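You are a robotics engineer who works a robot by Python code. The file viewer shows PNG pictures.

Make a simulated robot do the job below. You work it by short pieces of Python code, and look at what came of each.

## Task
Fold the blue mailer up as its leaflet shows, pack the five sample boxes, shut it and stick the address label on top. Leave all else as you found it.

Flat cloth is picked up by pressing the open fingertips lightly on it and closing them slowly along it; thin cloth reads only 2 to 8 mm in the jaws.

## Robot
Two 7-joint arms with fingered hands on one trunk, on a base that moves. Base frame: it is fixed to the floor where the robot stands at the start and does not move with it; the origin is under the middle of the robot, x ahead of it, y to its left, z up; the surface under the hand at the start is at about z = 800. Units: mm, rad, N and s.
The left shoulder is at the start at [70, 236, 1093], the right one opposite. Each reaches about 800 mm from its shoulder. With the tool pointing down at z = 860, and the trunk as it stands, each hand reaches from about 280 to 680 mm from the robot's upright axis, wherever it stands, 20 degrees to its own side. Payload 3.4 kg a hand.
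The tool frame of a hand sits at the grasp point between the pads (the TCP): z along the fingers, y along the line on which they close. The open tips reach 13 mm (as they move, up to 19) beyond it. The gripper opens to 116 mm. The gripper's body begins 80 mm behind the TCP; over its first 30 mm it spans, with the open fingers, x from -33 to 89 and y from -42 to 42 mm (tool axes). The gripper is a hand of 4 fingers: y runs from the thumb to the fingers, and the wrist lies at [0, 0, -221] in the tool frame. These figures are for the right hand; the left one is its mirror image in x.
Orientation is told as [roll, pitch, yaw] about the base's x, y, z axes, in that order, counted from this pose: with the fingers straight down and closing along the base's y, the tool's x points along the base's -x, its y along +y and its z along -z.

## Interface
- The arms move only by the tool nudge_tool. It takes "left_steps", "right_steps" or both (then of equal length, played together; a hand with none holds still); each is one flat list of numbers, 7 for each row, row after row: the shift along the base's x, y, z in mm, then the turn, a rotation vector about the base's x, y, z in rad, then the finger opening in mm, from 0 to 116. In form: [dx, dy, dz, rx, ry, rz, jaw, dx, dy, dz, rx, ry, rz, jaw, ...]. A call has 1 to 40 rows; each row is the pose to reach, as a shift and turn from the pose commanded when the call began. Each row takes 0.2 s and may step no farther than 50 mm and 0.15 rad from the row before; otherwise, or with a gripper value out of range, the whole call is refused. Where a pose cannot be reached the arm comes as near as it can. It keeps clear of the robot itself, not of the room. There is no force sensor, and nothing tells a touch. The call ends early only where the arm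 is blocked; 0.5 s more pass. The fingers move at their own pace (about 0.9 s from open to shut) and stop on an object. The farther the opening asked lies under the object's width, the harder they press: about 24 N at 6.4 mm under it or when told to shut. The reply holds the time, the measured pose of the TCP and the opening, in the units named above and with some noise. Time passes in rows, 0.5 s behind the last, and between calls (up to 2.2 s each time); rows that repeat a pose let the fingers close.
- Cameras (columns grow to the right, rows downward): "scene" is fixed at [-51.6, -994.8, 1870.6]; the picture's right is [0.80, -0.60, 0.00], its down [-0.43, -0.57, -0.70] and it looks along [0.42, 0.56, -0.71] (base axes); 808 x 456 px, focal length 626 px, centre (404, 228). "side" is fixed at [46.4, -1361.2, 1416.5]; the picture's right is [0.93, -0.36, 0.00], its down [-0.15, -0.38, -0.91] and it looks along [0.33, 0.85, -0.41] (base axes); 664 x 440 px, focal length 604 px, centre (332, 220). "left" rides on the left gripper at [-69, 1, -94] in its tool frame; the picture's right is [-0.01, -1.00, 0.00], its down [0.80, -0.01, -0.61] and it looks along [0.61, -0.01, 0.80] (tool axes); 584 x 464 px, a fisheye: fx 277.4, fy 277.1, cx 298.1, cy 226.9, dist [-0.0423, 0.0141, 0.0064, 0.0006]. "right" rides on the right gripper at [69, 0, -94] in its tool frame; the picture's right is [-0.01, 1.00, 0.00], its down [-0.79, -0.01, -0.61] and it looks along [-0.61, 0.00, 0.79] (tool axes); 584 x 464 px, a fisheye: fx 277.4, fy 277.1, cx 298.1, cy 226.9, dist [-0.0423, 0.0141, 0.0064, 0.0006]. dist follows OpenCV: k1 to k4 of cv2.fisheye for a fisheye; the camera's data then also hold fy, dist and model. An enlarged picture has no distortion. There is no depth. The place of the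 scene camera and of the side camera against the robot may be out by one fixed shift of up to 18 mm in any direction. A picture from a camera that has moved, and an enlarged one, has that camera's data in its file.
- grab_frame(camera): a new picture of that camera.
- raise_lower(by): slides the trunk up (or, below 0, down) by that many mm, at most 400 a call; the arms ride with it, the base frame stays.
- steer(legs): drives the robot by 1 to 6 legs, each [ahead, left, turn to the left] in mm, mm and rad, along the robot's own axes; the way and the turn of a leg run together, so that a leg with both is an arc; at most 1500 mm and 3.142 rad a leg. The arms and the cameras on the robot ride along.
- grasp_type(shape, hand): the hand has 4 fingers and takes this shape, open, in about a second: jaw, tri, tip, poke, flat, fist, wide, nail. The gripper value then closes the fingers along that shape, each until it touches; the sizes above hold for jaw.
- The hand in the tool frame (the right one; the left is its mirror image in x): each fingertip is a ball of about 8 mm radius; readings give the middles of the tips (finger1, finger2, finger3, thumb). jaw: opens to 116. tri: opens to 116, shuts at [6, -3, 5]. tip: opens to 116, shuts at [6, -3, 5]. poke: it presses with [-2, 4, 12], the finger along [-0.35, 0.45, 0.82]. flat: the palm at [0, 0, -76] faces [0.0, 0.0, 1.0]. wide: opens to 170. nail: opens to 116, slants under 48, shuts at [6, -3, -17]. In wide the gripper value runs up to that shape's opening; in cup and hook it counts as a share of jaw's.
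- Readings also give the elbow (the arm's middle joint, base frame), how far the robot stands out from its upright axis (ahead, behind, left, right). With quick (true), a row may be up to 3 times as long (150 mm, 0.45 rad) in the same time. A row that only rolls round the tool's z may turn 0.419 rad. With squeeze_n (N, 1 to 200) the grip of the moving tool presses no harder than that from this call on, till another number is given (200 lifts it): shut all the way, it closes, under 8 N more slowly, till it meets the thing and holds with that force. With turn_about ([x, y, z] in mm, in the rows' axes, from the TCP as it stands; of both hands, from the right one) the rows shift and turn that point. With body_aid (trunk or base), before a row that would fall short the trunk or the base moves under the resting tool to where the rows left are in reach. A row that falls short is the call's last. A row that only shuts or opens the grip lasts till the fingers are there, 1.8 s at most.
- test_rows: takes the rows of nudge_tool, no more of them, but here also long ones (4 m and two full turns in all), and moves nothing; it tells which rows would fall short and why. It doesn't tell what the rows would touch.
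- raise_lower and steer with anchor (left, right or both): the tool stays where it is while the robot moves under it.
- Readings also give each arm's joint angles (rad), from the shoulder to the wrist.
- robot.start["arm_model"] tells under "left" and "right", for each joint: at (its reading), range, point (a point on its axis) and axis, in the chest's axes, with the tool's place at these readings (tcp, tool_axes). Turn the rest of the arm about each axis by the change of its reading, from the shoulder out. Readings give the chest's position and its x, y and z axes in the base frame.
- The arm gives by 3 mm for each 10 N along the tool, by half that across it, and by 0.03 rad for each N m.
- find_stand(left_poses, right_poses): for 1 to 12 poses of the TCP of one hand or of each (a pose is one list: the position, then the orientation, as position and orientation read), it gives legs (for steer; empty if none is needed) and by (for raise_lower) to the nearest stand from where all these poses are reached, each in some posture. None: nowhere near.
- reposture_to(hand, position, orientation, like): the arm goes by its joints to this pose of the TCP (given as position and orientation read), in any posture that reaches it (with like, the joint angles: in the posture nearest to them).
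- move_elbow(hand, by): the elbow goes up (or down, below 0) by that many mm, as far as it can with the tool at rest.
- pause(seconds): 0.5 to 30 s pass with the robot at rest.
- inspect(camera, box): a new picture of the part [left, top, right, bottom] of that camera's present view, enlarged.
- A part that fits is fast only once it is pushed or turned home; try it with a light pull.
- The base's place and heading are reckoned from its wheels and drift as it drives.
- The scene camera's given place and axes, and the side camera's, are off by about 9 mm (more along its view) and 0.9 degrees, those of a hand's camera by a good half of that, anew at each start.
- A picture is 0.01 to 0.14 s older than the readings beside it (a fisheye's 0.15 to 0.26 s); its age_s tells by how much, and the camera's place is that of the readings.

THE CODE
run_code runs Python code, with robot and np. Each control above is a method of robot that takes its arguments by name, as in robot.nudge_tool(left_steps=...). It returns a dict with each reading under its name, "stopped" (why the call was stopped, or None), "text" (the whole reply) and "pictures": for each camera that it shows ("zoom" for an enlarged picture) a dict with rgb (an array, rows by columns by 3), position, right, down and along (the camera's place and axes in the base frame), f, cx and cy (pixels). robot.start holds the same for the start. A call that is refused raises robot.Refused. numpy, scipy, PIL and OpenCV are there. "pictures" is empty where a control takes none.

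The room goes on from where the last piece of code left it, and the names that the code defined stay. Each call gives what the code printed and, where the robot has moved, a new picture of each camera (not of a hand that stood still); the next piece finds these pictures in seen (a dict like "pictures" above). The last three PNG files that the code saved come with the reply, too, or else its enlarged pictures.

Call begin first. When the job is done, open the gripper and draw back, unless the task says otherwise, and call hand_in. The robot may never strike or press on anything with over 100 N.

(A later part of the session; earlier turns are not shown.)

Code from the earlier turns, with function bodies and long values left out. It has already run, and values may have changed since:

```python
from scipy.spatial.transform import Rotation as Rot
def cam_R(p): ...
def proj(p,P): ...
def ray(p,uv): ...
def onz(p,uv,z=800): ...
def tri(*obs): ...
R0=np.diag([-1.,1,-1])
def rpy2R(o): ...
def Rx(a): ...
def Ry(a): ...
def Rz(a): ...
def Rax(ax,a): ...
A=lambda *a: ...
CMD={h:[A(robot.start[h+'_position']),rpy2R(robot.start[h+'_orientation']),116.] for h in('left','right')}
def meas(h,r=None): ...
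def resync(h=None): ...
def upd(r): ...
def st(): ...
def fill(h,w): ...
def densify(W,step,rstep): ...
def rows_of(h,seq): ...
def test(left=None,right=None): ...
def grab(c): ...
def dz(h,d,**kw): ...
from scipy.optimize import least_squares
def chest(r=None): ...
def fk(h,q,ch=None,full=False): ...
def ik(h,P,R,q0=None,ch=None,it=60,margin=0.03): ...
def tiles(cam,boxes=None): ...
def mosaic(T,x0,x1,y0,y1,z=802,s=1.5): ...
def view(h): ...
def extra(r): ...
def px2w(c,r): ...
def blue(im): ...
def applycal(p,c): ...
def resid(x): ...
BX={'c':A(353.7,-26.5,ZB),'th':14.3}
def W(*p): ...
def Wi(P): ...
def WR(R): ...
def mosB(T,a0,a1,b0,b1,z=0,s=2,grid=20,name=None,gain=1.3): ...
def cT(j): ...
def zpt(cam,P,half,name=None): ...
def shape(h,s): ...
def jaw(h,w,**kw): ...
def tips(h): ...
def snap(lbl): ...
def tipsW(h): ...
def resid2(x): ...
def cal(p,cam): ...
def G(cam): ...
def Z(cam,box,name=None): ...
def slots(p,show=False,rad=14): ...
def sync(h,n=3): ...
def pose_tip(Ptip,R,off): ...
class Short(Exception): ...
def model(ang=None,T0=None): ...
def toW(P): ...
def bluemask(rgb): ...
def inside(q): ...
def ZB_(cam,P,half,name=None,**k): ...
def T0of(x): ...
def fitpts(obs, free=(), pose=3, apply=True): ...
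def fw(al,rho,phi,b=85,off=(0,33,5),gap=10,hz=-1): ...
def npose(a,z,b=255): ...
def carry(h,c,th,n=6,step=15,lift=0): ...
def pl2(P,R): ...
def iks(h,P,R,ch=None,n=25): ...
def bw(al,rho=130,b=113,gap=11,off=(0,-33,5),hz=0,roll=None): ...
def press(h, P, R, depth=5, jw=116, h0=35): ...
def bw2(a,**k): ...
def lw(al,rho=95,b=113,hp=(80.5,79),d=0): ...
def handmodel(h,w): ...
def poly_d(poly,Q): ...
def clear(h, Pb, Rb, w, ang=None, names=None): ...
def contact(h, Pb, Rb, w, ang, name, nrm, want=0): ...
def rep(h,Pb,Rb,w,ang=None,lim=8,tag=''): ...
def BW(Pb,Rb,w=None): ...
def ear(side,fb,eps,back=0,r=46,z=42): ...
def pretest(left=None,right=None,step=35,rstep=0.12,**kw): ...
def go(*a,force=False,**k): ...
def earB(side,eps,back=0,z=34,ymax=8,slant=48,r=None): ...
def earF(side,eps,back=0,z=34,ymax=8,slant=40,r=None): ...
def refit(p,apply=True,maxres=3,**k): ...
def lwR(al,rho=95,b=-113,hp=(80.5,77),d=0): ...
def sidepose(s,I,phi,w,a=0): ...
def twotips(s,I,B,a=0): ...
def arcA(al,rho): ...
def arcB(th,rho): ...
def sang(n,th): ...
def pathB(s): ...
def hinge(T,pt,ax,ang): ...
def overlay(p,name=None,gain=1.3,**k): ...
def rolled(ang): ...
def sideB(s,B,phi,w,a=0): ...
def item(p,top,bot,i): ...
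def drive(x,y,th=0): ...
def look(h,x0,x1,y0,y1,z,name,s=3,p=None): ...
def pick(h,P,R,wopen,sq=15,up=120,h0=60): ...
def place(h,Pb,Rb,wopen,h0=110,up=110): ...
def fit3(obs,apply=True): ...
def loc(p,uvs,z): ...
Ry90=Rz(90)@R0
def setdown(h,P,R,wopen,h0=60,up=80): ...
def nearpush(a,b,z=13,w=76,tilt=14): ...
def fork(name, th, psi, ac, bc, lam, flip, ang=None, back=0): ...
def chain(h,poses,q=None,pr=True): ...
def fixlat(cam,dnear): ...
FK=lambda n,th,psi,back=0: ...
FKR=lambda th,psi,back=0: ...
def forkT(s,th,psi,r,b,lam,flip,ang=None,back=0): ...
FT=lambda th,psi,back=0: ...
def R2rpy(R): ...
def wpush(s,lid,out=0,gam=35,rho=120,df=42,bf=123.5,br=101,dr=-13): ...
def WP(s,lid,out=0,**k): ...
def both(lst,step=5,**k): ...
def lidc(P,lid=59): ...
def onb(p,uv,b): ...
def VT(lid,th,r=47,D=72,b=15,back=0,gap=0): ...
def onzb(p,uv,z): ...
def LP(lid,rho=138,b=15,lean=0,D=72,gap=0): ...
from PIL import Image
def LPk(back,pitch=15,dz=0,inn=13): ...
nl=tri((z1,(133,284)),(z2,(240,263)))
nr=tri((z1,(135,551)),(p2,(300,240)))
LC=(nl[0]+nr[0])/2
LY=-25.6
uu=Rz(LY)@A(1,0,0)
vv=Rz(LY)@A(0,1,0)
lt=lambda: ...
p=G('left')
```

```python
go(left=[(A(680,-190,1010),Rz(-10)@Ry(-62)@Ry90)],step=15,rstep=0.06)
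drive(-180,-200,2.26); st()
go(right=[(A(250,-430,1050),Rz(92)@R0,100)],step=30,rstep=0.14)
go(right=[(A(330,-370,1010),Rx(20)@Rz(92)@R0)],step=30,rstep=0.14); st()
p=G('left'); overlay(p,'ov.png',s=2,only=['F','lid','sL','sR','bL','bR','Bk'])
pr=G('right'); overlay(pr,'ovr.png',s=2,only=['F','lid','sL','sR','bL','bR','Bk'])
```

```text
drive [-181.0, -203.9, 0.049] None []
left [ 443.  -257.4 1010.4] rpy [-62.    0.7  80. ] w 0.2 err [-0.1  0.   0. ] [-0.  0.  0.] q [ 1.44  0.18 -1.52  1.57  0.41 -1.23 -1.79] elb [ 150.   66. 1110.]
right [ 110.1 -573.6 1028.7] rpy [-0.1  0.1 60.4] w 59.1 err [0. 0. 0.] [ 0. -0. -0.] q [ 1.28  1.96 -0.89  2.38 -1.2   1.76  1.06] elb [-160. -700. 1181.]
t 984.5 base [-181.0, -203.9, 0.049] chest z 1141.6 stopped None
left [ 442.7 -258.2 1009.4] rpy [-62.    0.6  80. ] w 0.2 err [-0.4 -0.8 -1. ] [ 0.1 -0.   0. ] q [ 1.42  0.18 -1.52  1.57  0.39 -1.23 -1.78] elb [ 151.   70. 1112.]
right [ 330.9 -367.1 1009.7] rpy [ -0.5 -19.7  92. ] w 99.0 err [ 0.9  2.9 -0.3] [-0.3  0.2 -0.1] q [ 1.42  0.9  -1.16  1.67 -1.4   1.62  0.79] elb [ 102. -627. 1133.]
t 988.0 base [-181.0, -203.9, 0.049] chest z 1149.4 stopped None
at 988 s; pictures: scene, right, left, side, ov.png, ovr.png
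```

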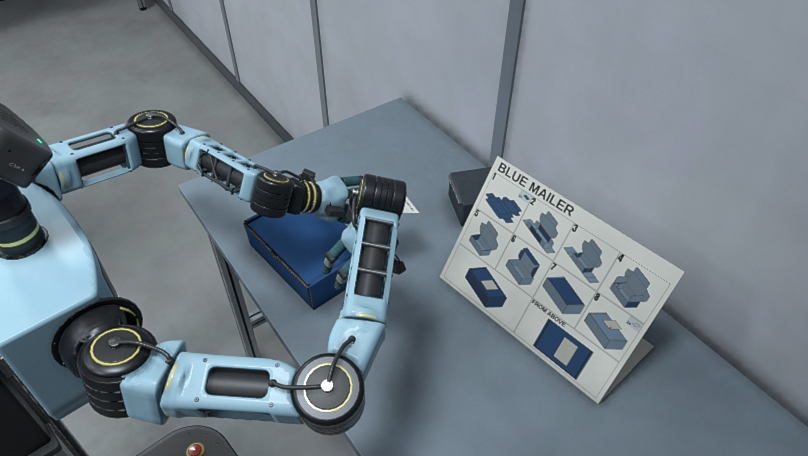

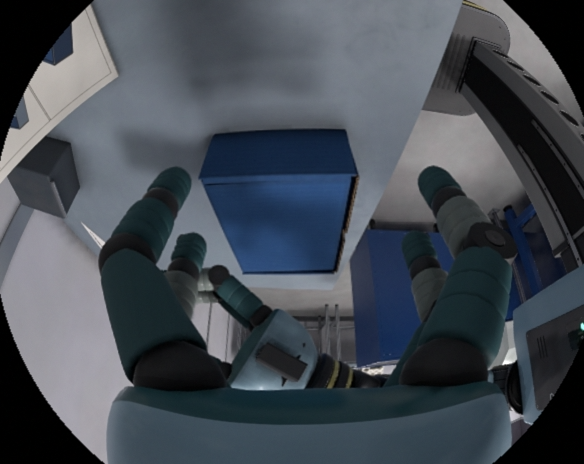

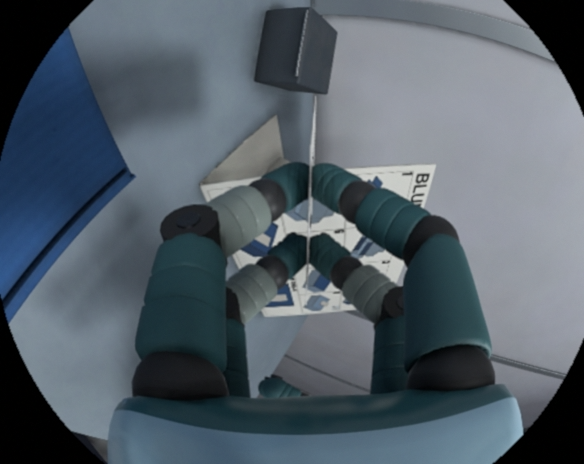

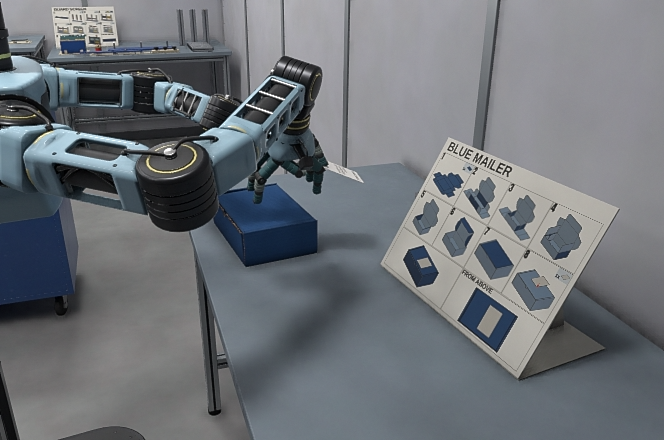

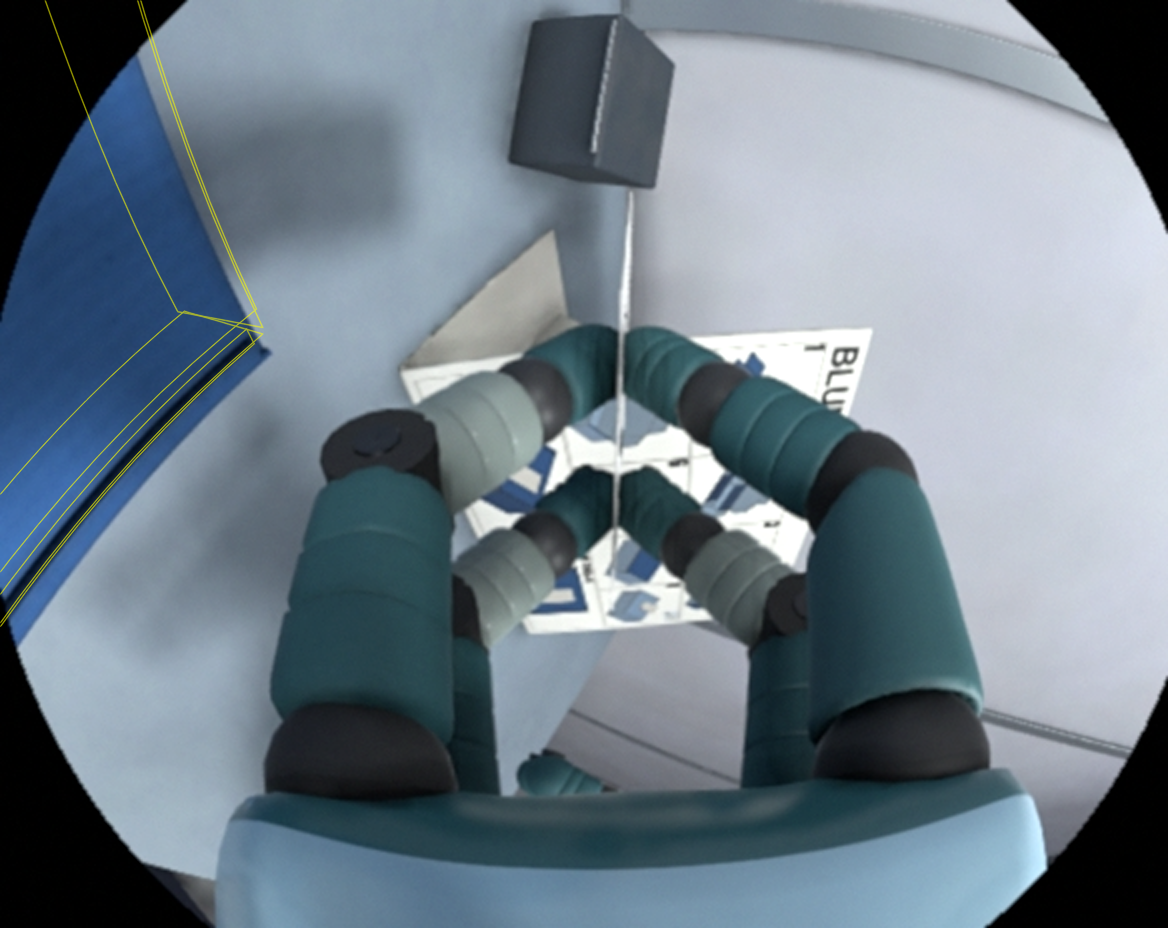

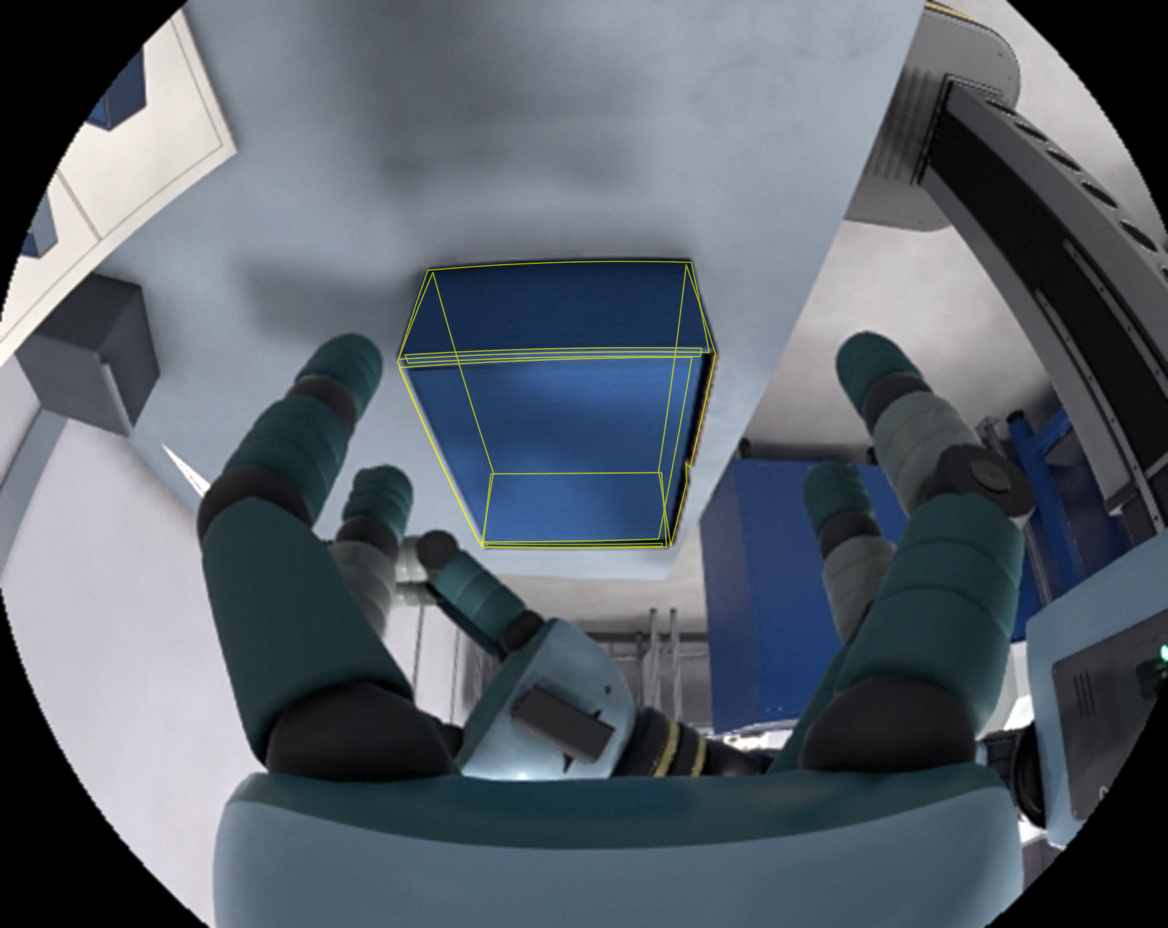

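```python
def LPl(a,b,z,pitch,yaw=0):
    R=Rz(yaw)@Ry(-(90-pitch))@Ry90; return A(a,b,z)-R@A(0,0,4.6),R
go(left=[BW(*LPl(10,-20,200,25))[:2],BW(*LPl(-42,-20,165,22))[:2]],step=15,rstep=0.06); st()
only=['F','lid','sL','sR','bL','bR','Bk']
p=G('left'); overlay(p,'ov.png',s=2,only=only)
pr=G('right'); overlay(pr,'ovr.png',s=2,only=only)
ps=ZB_('scene',W(0,-20,100),75,'s.png',only=only)
```

```text
left [ 306.2 -154.7  967.2] rpy [-67.9   0.1  92. ] w 0.2 err [ 0.2  0.6 -1.5] [-0.1  0.1 -0.2] q [ 1.29  0.46 -1.7   2.22  0.04 -1.74 -1.45] elb [ 122.  141. 1074.]
right [ 331.1 -366.6 1009.7] rpy [ -0.6 -19.8  92.1] w 99.0 err [ 1.1  3.4 -0.3] [-0.2  0.1 -0. ] q [ 1.41  0.9  -1.16  1.67 -1.4   1.62  0.79] elb [ 102. -627. 1133.]
t 991.3 base [-181.0, -203.9, 0.049] chest z 1149.4 stopped None
at 991 s; pictures: scene, left, side, ov.png, ovr.png, s.png
```

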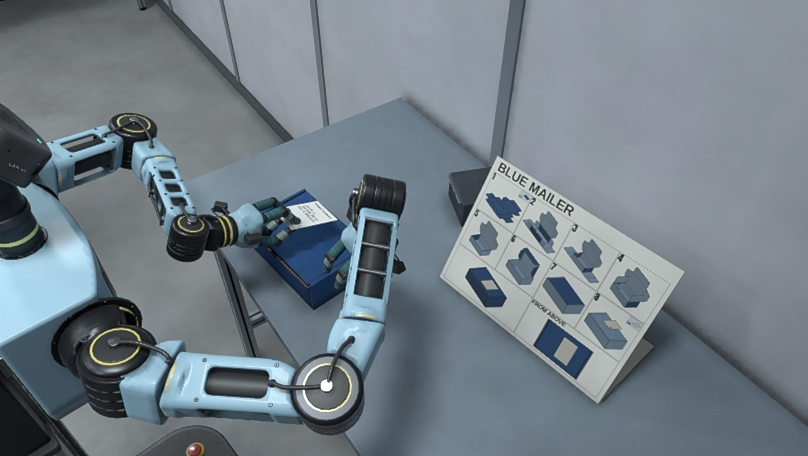

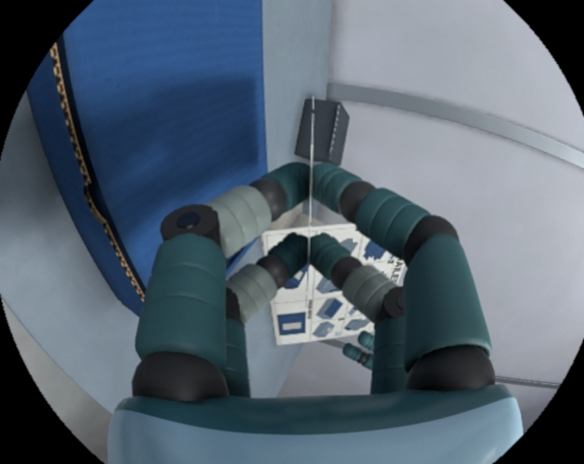

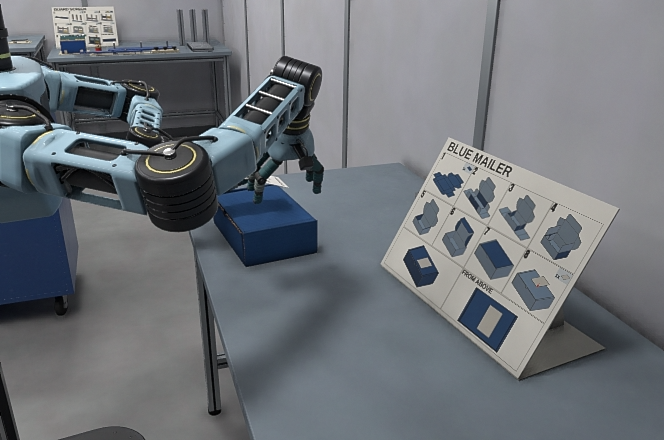

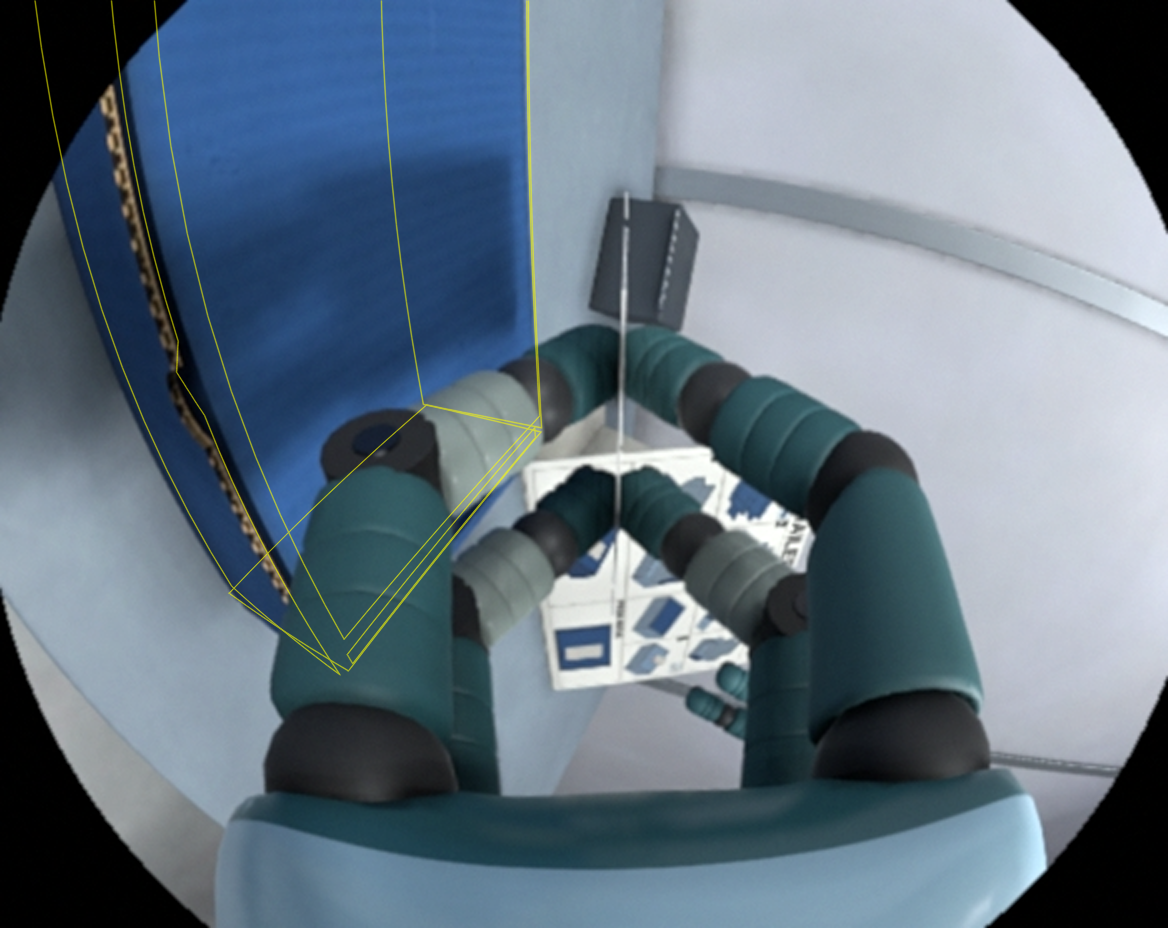

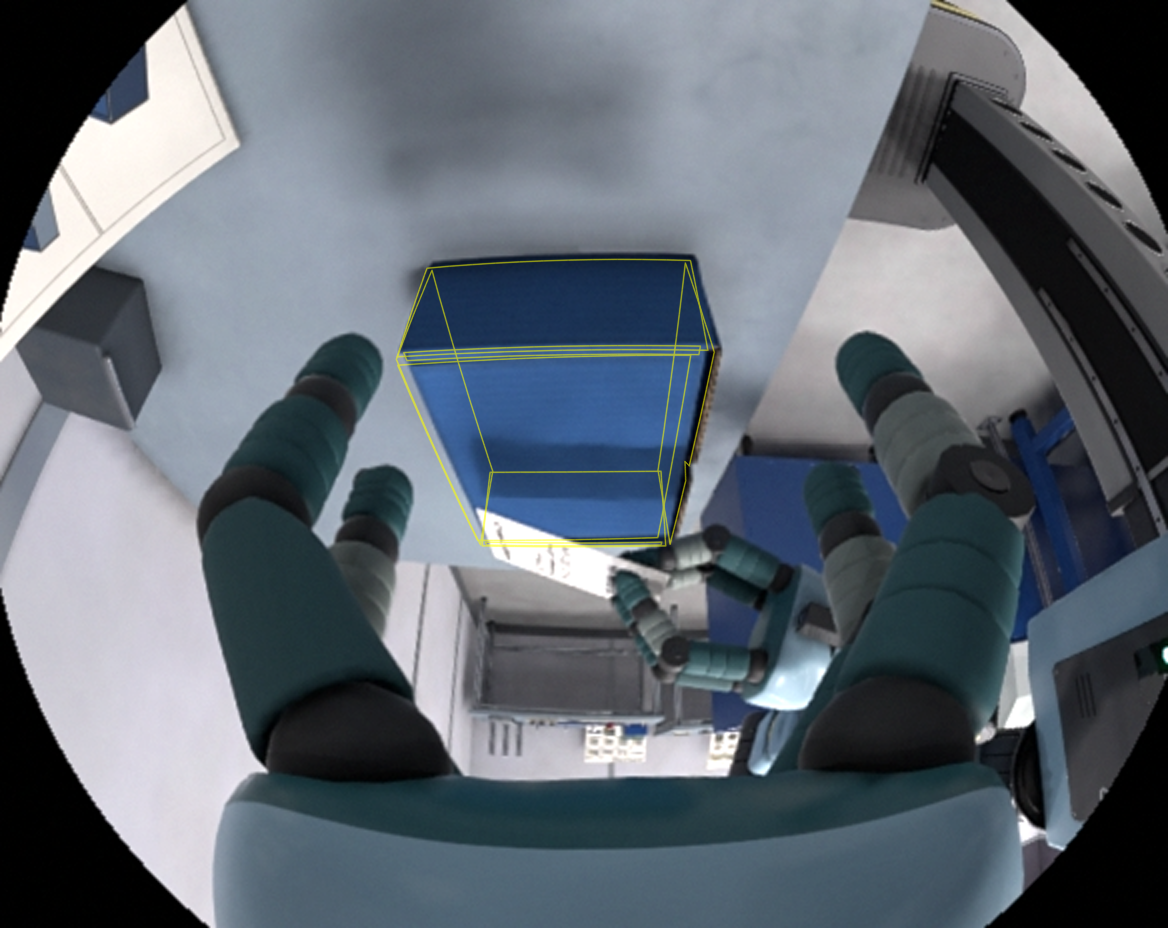

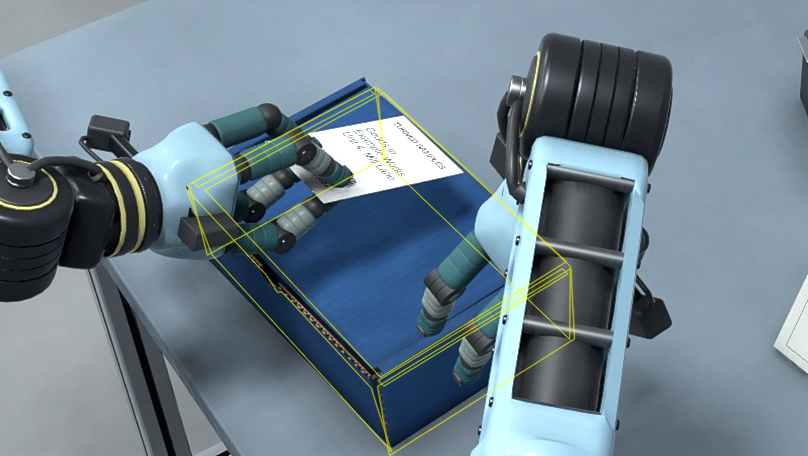

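```python
zr=ZB_('right',W(0,-50,80),165,'zr.png',only=['base'])
zr2=ZB_('right',W(5,-20,145),80,'zr2.png',only=['base'])
zl=ZB_('left',W(-88,-5,75),50,'zl.png',only=['F'])
```

```text
at 991 s; pictures: zr.png, zr2.png, zl.png
```

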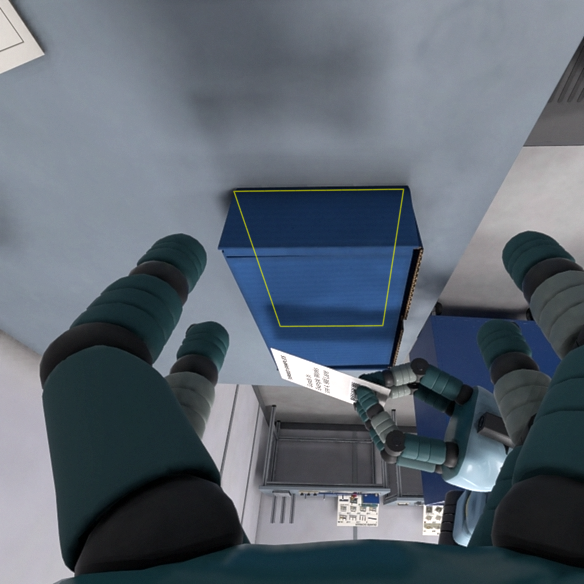

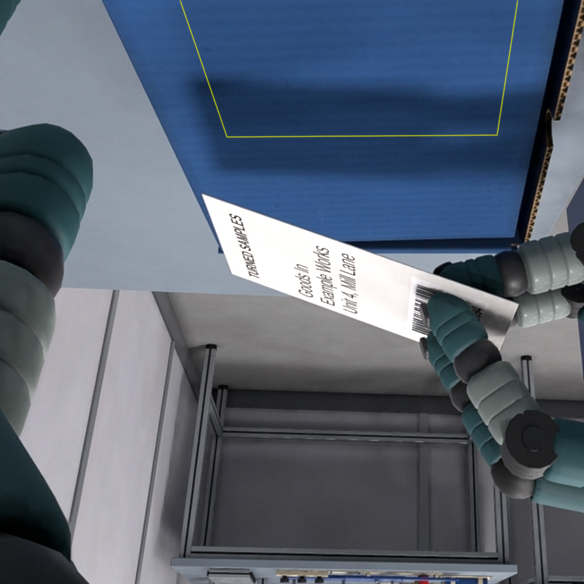

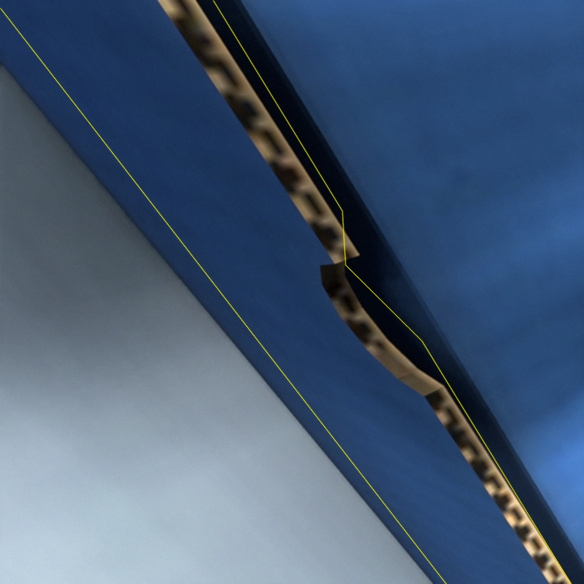

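```python
print('notch',onzb(zl,(360,256),77),onzb(zl,(445,386),77),'wall',onzb(zl,(200,0),77),onzb(zl,(566,580),77))
print('right side top outer corners',onzb(zr,(219,249),78.5),onzb(zr,(421,247),78.5),' bottom',onzb(zr,(234,188),-2.5),onzb(zr,(408,185),-2.5))
print('left back corner',onzb(zr2,(219,253),78.5),'left front',onzb(zr2,(512,250),78.5),'notch r',onzb(zr2,(552,112),77),onzb(zr2,(548,148),77))
print('back edge left cam',onzb(p,(527/2,10/2),79),onzb(p,(537/2,340/2),79))
Pl,Rl=meas('left'); n=Rl[:,1]
def onpl(p,uv,P0,n):
    o=A(p['position']); d=ray(p,uv); return o+d*((P0-o)@n)/(d@n)
def lab(x):
    R=Rl@Rot.from_rotvec(x[3:]).as_matrix(); return [Pl+Rl@x[:3]+R@A(sx*38.7,0,z) for sx,z in((1,100),(-1,100),(1,-15.4),(-1,-15.4))]
obs=[(zr2,0,(202,193)),(zr2,1,(232,273)),(zr2,2,(519,305)),(p,1,(626/2,192/2))]
def rr(x):
    C=lab(x); o=[]
    for pp,i,uv in obs:
        v=C[i]-A(pp['position']); d=ray(pp,uv); o+=list(v-d*(v@d))
    return np.r_[o,x[1]*0.7,x[5]*40]
s=least_squares(rr,np.r_[0,0,4.6,0,0,0]); print(np.round(s.x[:3],1),np.round(np.degrees(s.x[3:]),1),np.round(s.fun,1))
print([np.round(Wi(c),1).tolist() for c in lab(s.x)])
```

```text
notch [-88.1   4.2  77. ] [-87.6 -17.5  77. ] wall [-88.1  34.5  77. ] [-87.4 -63.4  77. ]
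right side top outer corners [  78.7 -128.1   78.5] [ -88.4 -128.1   78.5]  bottom [  81.1 -127.4   -2.5] [ -86.  -128.3   -2.5]
left back corner [ 76.2 119.7  78.5] left front [-84.4 117.7  78.5] notch r [-88.3 -19.5  77. ] [-90.4  10.2  77. ]
back edge left cam [79.9 90.  79. ] [ 81.4 -68.6  79. ]
[ 0.1 -1.6 -4.4] [ 2.4  2.1 -0.6] [ 1.1 -0.4 -0.3  0.5  0.1  0.4 -1.7 -0.3 -0.1 -0.1  0.6 -0.7 -1.1 -0.4]
[[43.2, -62.3, 135.6], [45.9, 15.0, 133.8], [-65.4, -57.6, 174.4], [-62.7, 19.7, 172.6]]
at 991 s; pictures: none, as the robot has not moved
```

```python
BX['c']=W(-3,-4.5,0); sync('left',2)
xl=s.x.copy(); Cl=[(c-Pl)@Rl for c in lab(xl)]; far_t=(Cl[0]+Cl[1])/2; print('far edge in tool',np.round(far_t,1))
tipm=A(0,0,4.6); Lr=np.linalg.norm((far_t-tipm)[1:]); up0=np.degrees(np.arctan2(-far_t[1],far_t[2]-4.6)); print(Lr,up0)
def LPf(slope,pitch,zf=78.3,af=58.5,b=-20.5,yaw=2):
    R=Rz(yaw)@Ry(-(90-pitch))@Ry90
    Q=A(af,b,zf)+Rz(yaw)@A(-Lr*np.cos(np.radians(slope)),0,Lr*np.sin(np.radians(slope)))-R[:,0]*far_t[0]
    return Q-R@tipm,R
def RP(a,b,z,lean=15):
    R=Ry(-lean)@Ry90; return A(a,b,z+8)-R@A(0,8,4.6),R
def hh(PL,RL,wl,PR,RR,wr):
    C1,r1,L1=handmodel('left',wl); C2,r2,L2=handmodel('right',wr); X1=C1@RL.T+PL; X2=C2@RR.T+PR
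    d=np.linalg.norm(X1[:,None]-X2[None],axis=2)-r1[:,None]-r2[None]; i,j=np.unravel_index(d.argmin(),d.shape); return round(d.min(),1),str(L1[i]),str(L2[j])
for sl,pt in((22,25),(18,30),(14,33),(13,36)):
    P,R=LPf(sl,pt); rep('left',P,R,0,lim=20,tag=f'{sl} {pt} {hh(P,R,0,*RP(44,-20.5,81.5),0)}')
chain('right',[BW(*RP(44,-20.5,z))[:2] for z in(150,81)])
go(left=[BW(*LPf(25-up0,25,zf=105))[:2],BW(*LPf(25-up0,25,zf=90))[:2]],step=8,rstep=0.05); st()
go(right=[(A(400,-340,1000),Rx(25)@Rz(92)@R0)],step=20)
zr2=ZB_('right',W(5,-20,95),85,'zr2.png',only=['lid'])
zl=ZB_('left',W(30,-10,90),70,'zl.png',only=['lid'])
```

```text
far edge in tool [ 3.8 -5.8 95.4]
91.00859981888667 3.6569073162203916
22 25 (np.float64(11.0), 'tip', 'prox') [-30. -20. 114.] {'F': (13.2, 'dist'), 'lid': (10.5, 'dist'), 'tuck': (12.0, 'dist')}
18 30 (np.float64(13.5), 'tip', 'dist') [-32. -20. 109.] {'F': (10.1, 'dist'), 'lid': (9.2, 'dist'), 'tuck': (10.5, 'dist')}
14 33 (np.float64(16.5), 'tip', 'dist') [-34. -20. 103.] {'F': (6.1, 'dist'), 'lid': (6.1, 'dist'), 'tuck': (7.4, 'dist')}
13 36 (np.float64(16.9), 'dist', 'dist') [-34. -20. 101.] {'F': (6.9, 'dist'), 'lid': (6.9, 'dist'), 'tuck': (8.4, 'dist')}
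[ 400. -157.  967.] [ 1.56  0.06 -1.44  1.11 -1.87  1.55  1.04] e 0.0 elb [ 178. -413. 1150.]
[ 400. -157.  898.] [ 1.45  0.07 -1.51  1.11 -1.93  1.43  1.06] e 0.001 elb [ 176. -414. 1118.]
left [ 319.7 -158.9  929.1] rpy [-65.4  -0.3  94.5] w 0.2 err [0.8 0.2 2. ] [ 0.3 -0.4  0.2] q [ 1.24  0.4  -1.72  2.09  0.04 -1.7  -1.42] elb [ 123.  126. 1057.]
right [ 331.1 -366.7 1009.7] rpy [ -0.6 -19.8  92.1] w 99.0 err [ 1.1  3.3 -0.3] [-0.2  0.1 -0. ] q [ 1.41  0.9  -1.16  1.67 -1.4   1.62  0.79] elb [ 102. -627. 1133.]
t 994.0 base [-181.0, -203.9, 0.049] chest z 1149.4 stopped None
at 996 s; pictures: scene, right, left, side, zr2.png, zl.png
```

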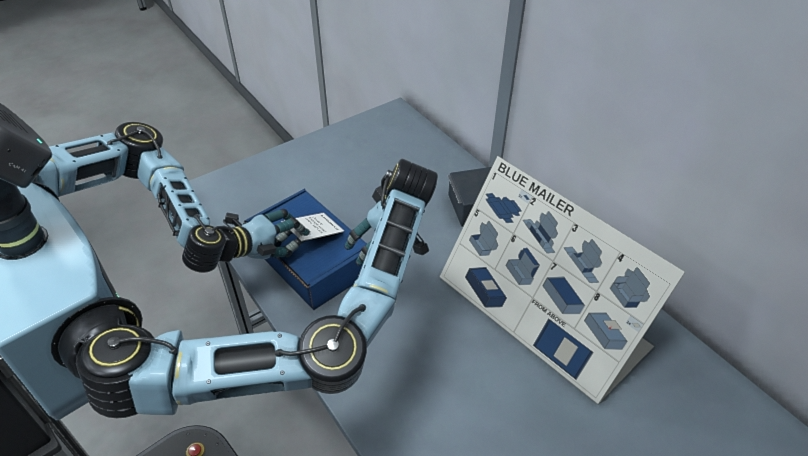

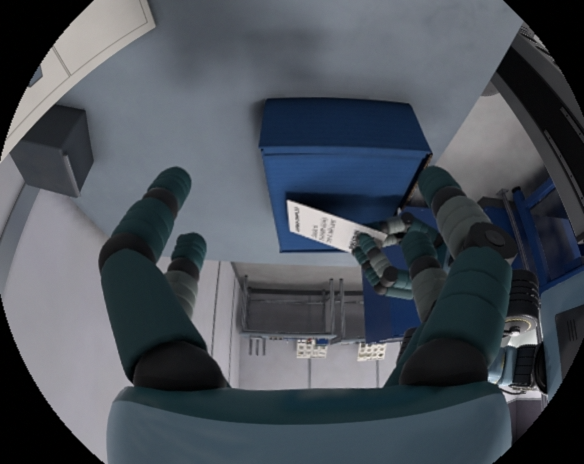

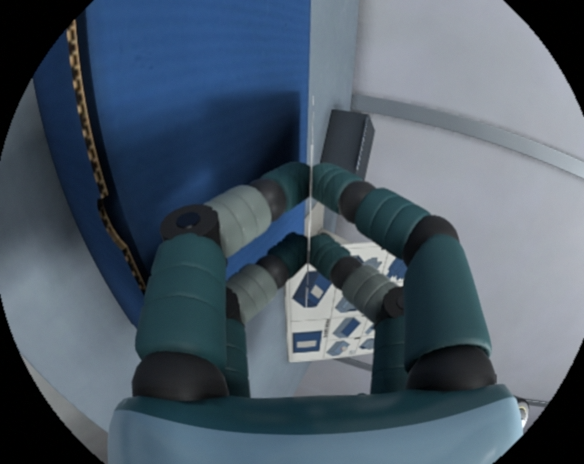

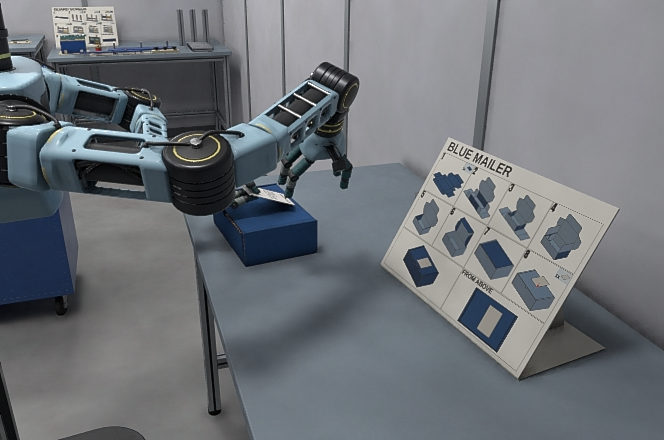

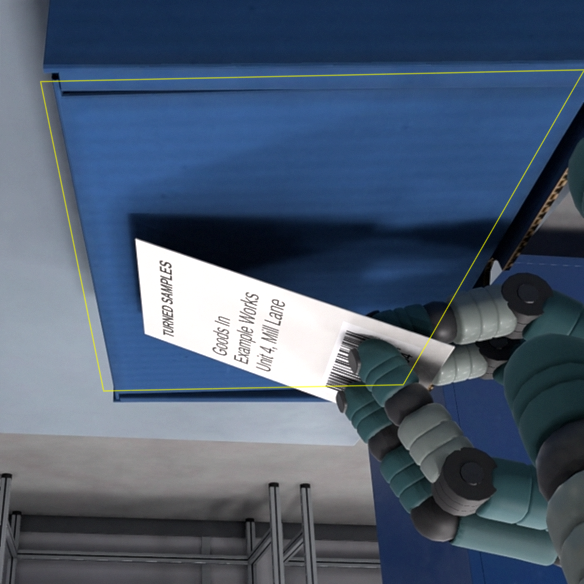

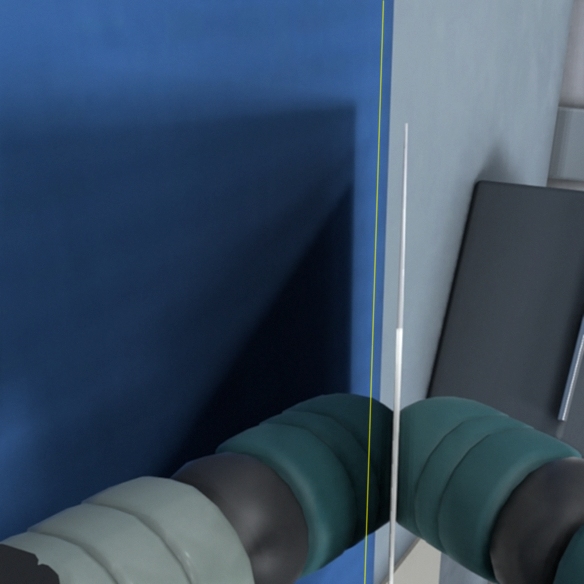

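```python
print('lid back r/l',onzb(zr2,(61,93),78.5),onzb(zr2,(118,393),78.5),'front',onzb(zr2,(572,135),75.5),onzb(zr2,(492,262),75.5))
o=A(zl['position']); d1=ray(zl,(406,125)); d2=ray(zl,(393,580)); n=np.cross(d1,d2); n/=np.linalg.norm(n)
# the camera lies (nearly) in the label's plane
C=[Wi(onpl(zr2,uv,o,n)) for uv in((135,238),(145,333),(455,347))]; print(np.round(C,1).tolist())
print('far-left by two rays',np.round(Wi(tri((zr2,(145,333)),(zl,(406,124)))[0]),1))
```

```text
lid back r/l [  79.5 -114.3   78.5] [ 77.3 112.   78.5] front [-81.7 -90.1  75.5] [-81.  -13.   75.5]
[[59.9, -58.1, 92.7], [59.3, 16.9, 91.4], [-45.4, -54.0, 133.4]]
far-left by two rays [59.4 17.9 91.1]
at 996 s; pictures: none, as the robot has not moved
```

```python
kw=dict(af=55.5,b=-21.3,yaw=2.5)
go(left=[BW(*LPf(25-up0,25,zf=84,**kw))[:2],BW(*LPf(25-up0,25,zf=76.3,**kw))[:2]],step=3)
zl=ZB_('left',W(30,-10,85),70,'zl0.png',only=['lid'])
go(left=[BW(*LPf(sl,pt,zf=76.5,**kw))[:2] for sl,pt in((19.5,26),(17.5,28),(15.5,30))],step=3,rstep=0.03); st()
print(np.round([Wi(t) for t in tipsW('left')],1).tolist())
zr2=ZB_('right',W(5,-20,90),85,'zr2.png',only=['lid'])
zl=ZB_('left',W(30,-10,85),70,'zl.png',only=['lid'])
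```

```text
left [ 313.8 -161.6  904.9] rpy [-60.3  -0.1  95. ] w 0.2 err [ 0.6 -0.6 -0.2] [ 0.1 -0.3  0.2] q [ 1.2   0.39 -1.7   2.06  0.1  -1.69 -1.42] elb [ 120.  124. 1050.]
right [ 400.2 -338.5 1000.4] rpy [ -0.8 -25.2  92.3] w 99.0 err [0.2 1.5 0.4] [0.2 0.1 0.2] q [ 1.43  0.67 -1.16  1.28 -1.42  1.58  0.62] elb [ 139. -575. 1130.]
t 999.0 base [-181.0, -203.9, 0.049] chest z 1150.7 stopped None
[[-36.0, -2.7, 96.7], [-32.7, -41.4, 96.2], [-27.9, -41.1, 106.2], [-31.7, -3.9, 106.7]]
at 999 s; pictures: scene, left, side, zl0.png, zr2.png, zl.png
```

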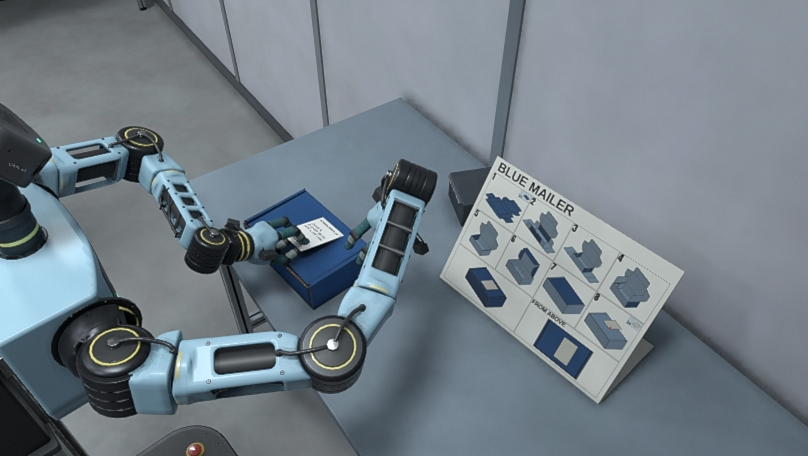

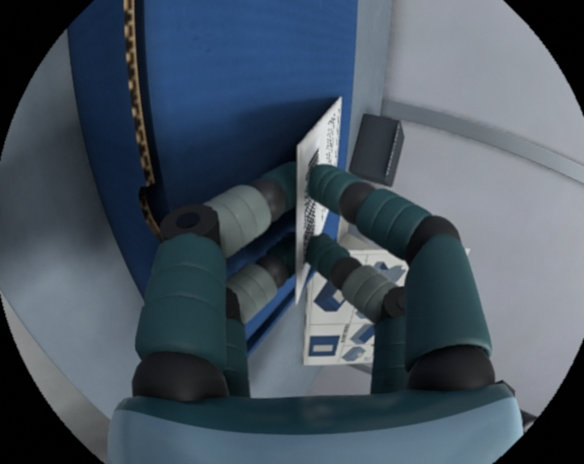

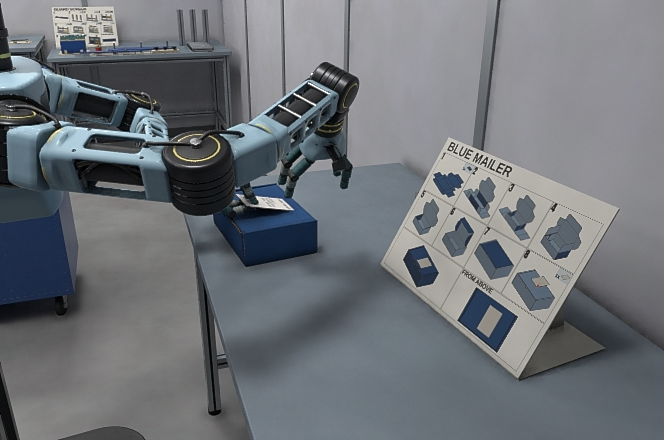

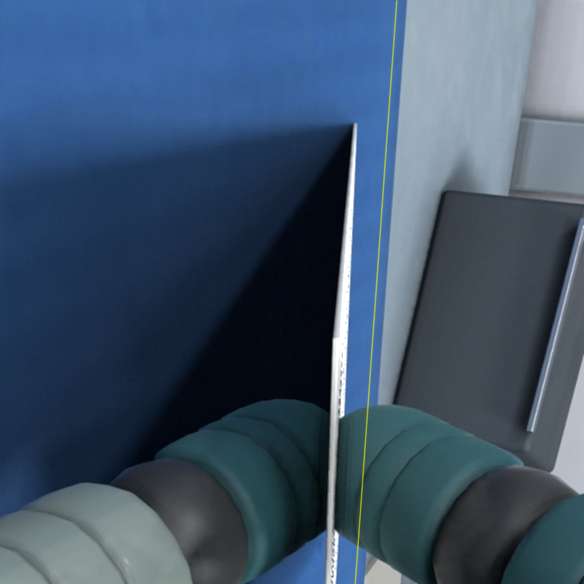

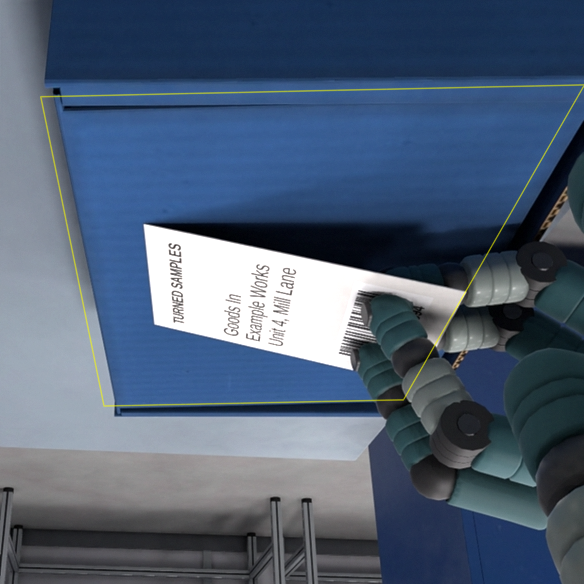

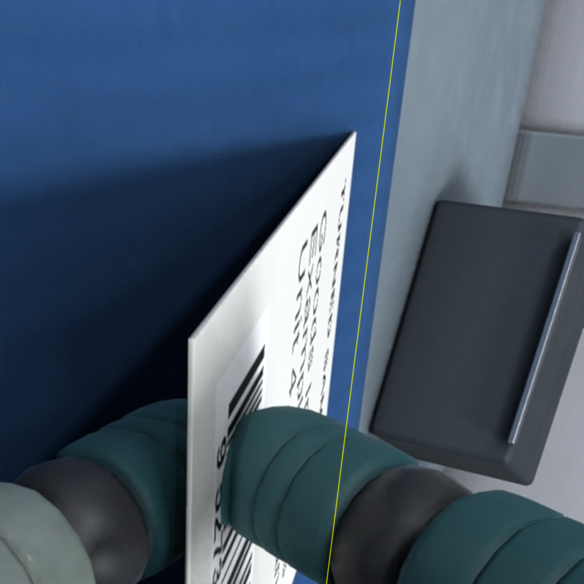

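```python
print('far corners',onzb(zr2,(145,224),78.3),onzb(zr2,(155,325),78.3))
def RP(a,b,z,lean=15,w=4):
    R=Ry(-lean)@Ry90; return A(a,b,z+8)-R@A(0,8+w/2,4.6),R
jaw('right',4)
go(right=[BW(*RP(60,-110,190))[:2],BW(*RP(50,-21,150))[:2]],step=20,rstep=0.08); sync('right',2)
go(right=[BW(*RP(45,-21,95))[:2]],step=10)
e0=meas('right')[0]-CMD['right'][0]; print(np.round(e0,1),np.round([Wi(t) for t in tipsW('right')],1).tolist())
pr=G('right'); Image.fromarray(pr['rgb']).resize((1168,928),Image.LANCZOS).save('r.png')
zl=ZB_('left',W(35,-10,88),60,'zl.png',only=['lid'])
```

```text
far corners [ 56.8 -55.   78.3] [55.3 20.5 78.3]
[ 0.   0.1 -1. ] [[45.0, -40.5, 101.1], [45.7, -1.5, 102.4], [63.6, -1.9, 106.9], [64.9, -40.3, 107.0]]
at 1010 s; pictures: scene, right, side, r.png, zl.png
```

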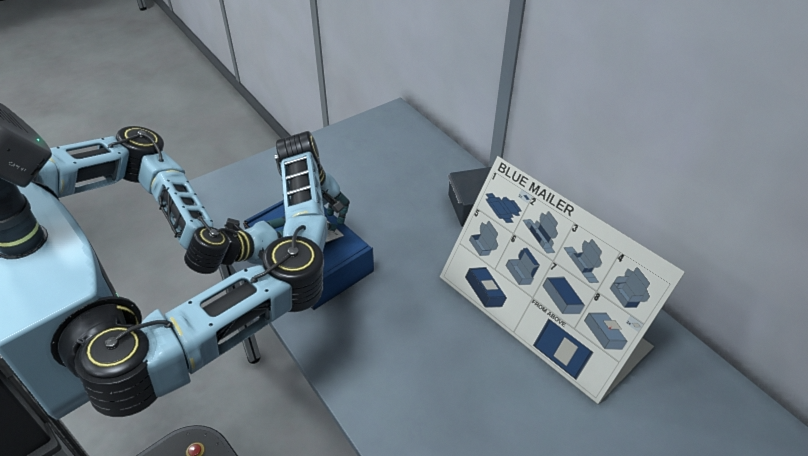

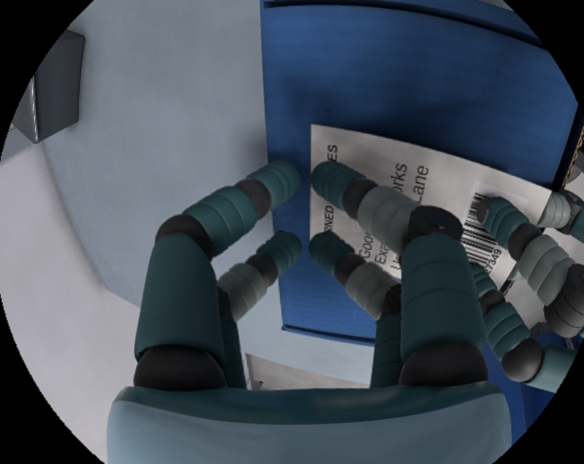

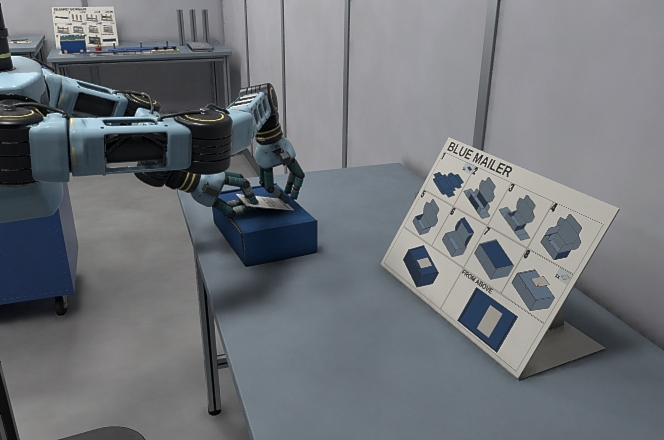

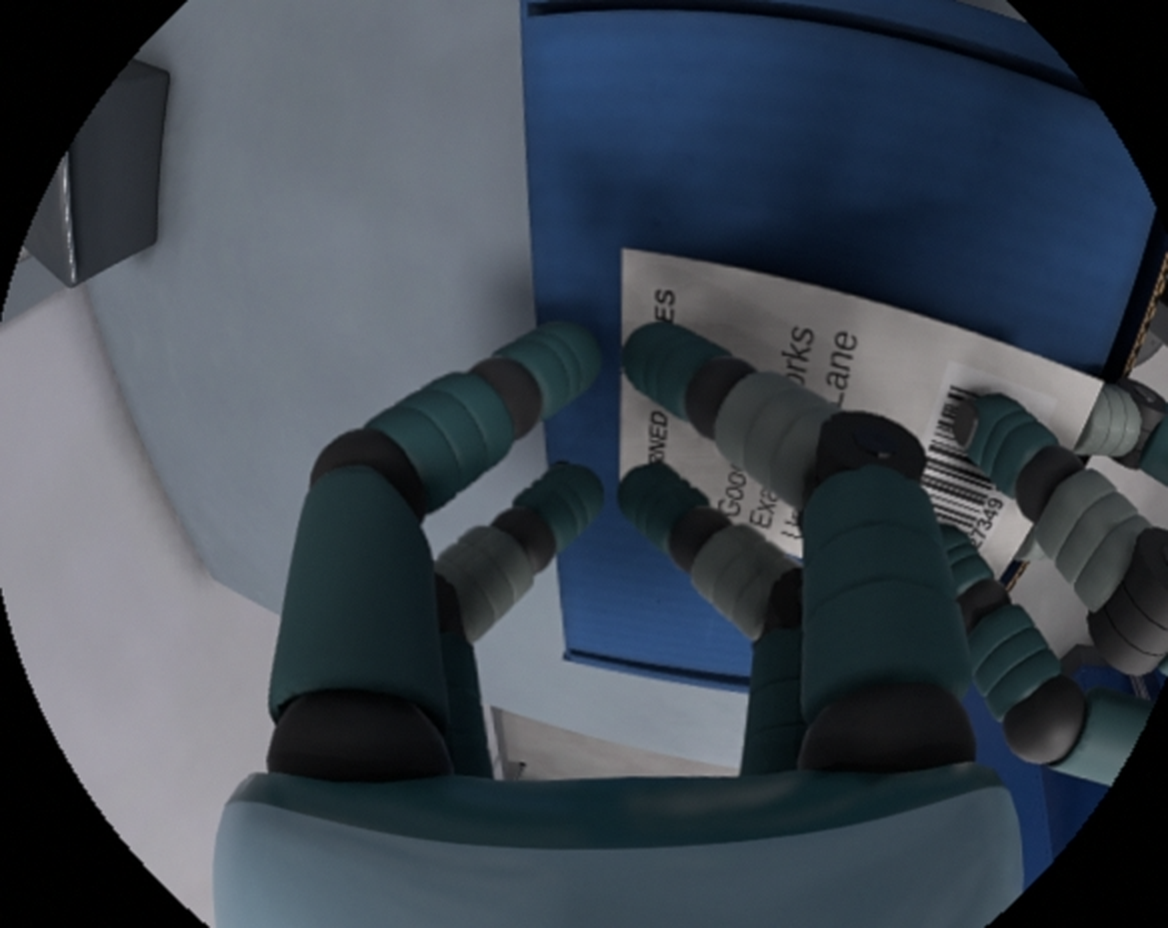

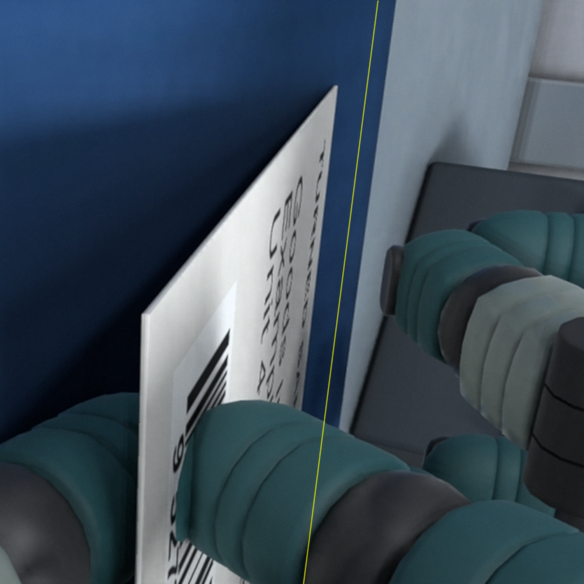

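```python
go(right=[BW(*RP(46,-19,87))[:2],BW(*RP(46,-19,81.5))[:2]],step=3); upd(robot.pause(seconds=0.5))
print(np.round(meas('right')[0]-CMD['right'][0],1),np.round([Wi(t) for t in tipsW('right')],1).tolist())
zl=ZB_('left',W(40,-10,84),40,'zl.png',only=['lid'])
```

```text
[-0.1 -0.6  1.3] [[47.1, -39.5, 91.4], [46.7, -1.2, 91.7], [64.5, -0.6, 95.7], [65.8, -39.0, 95.8]]
at 1012 s; pictures: scene, right, side, zl.png
```

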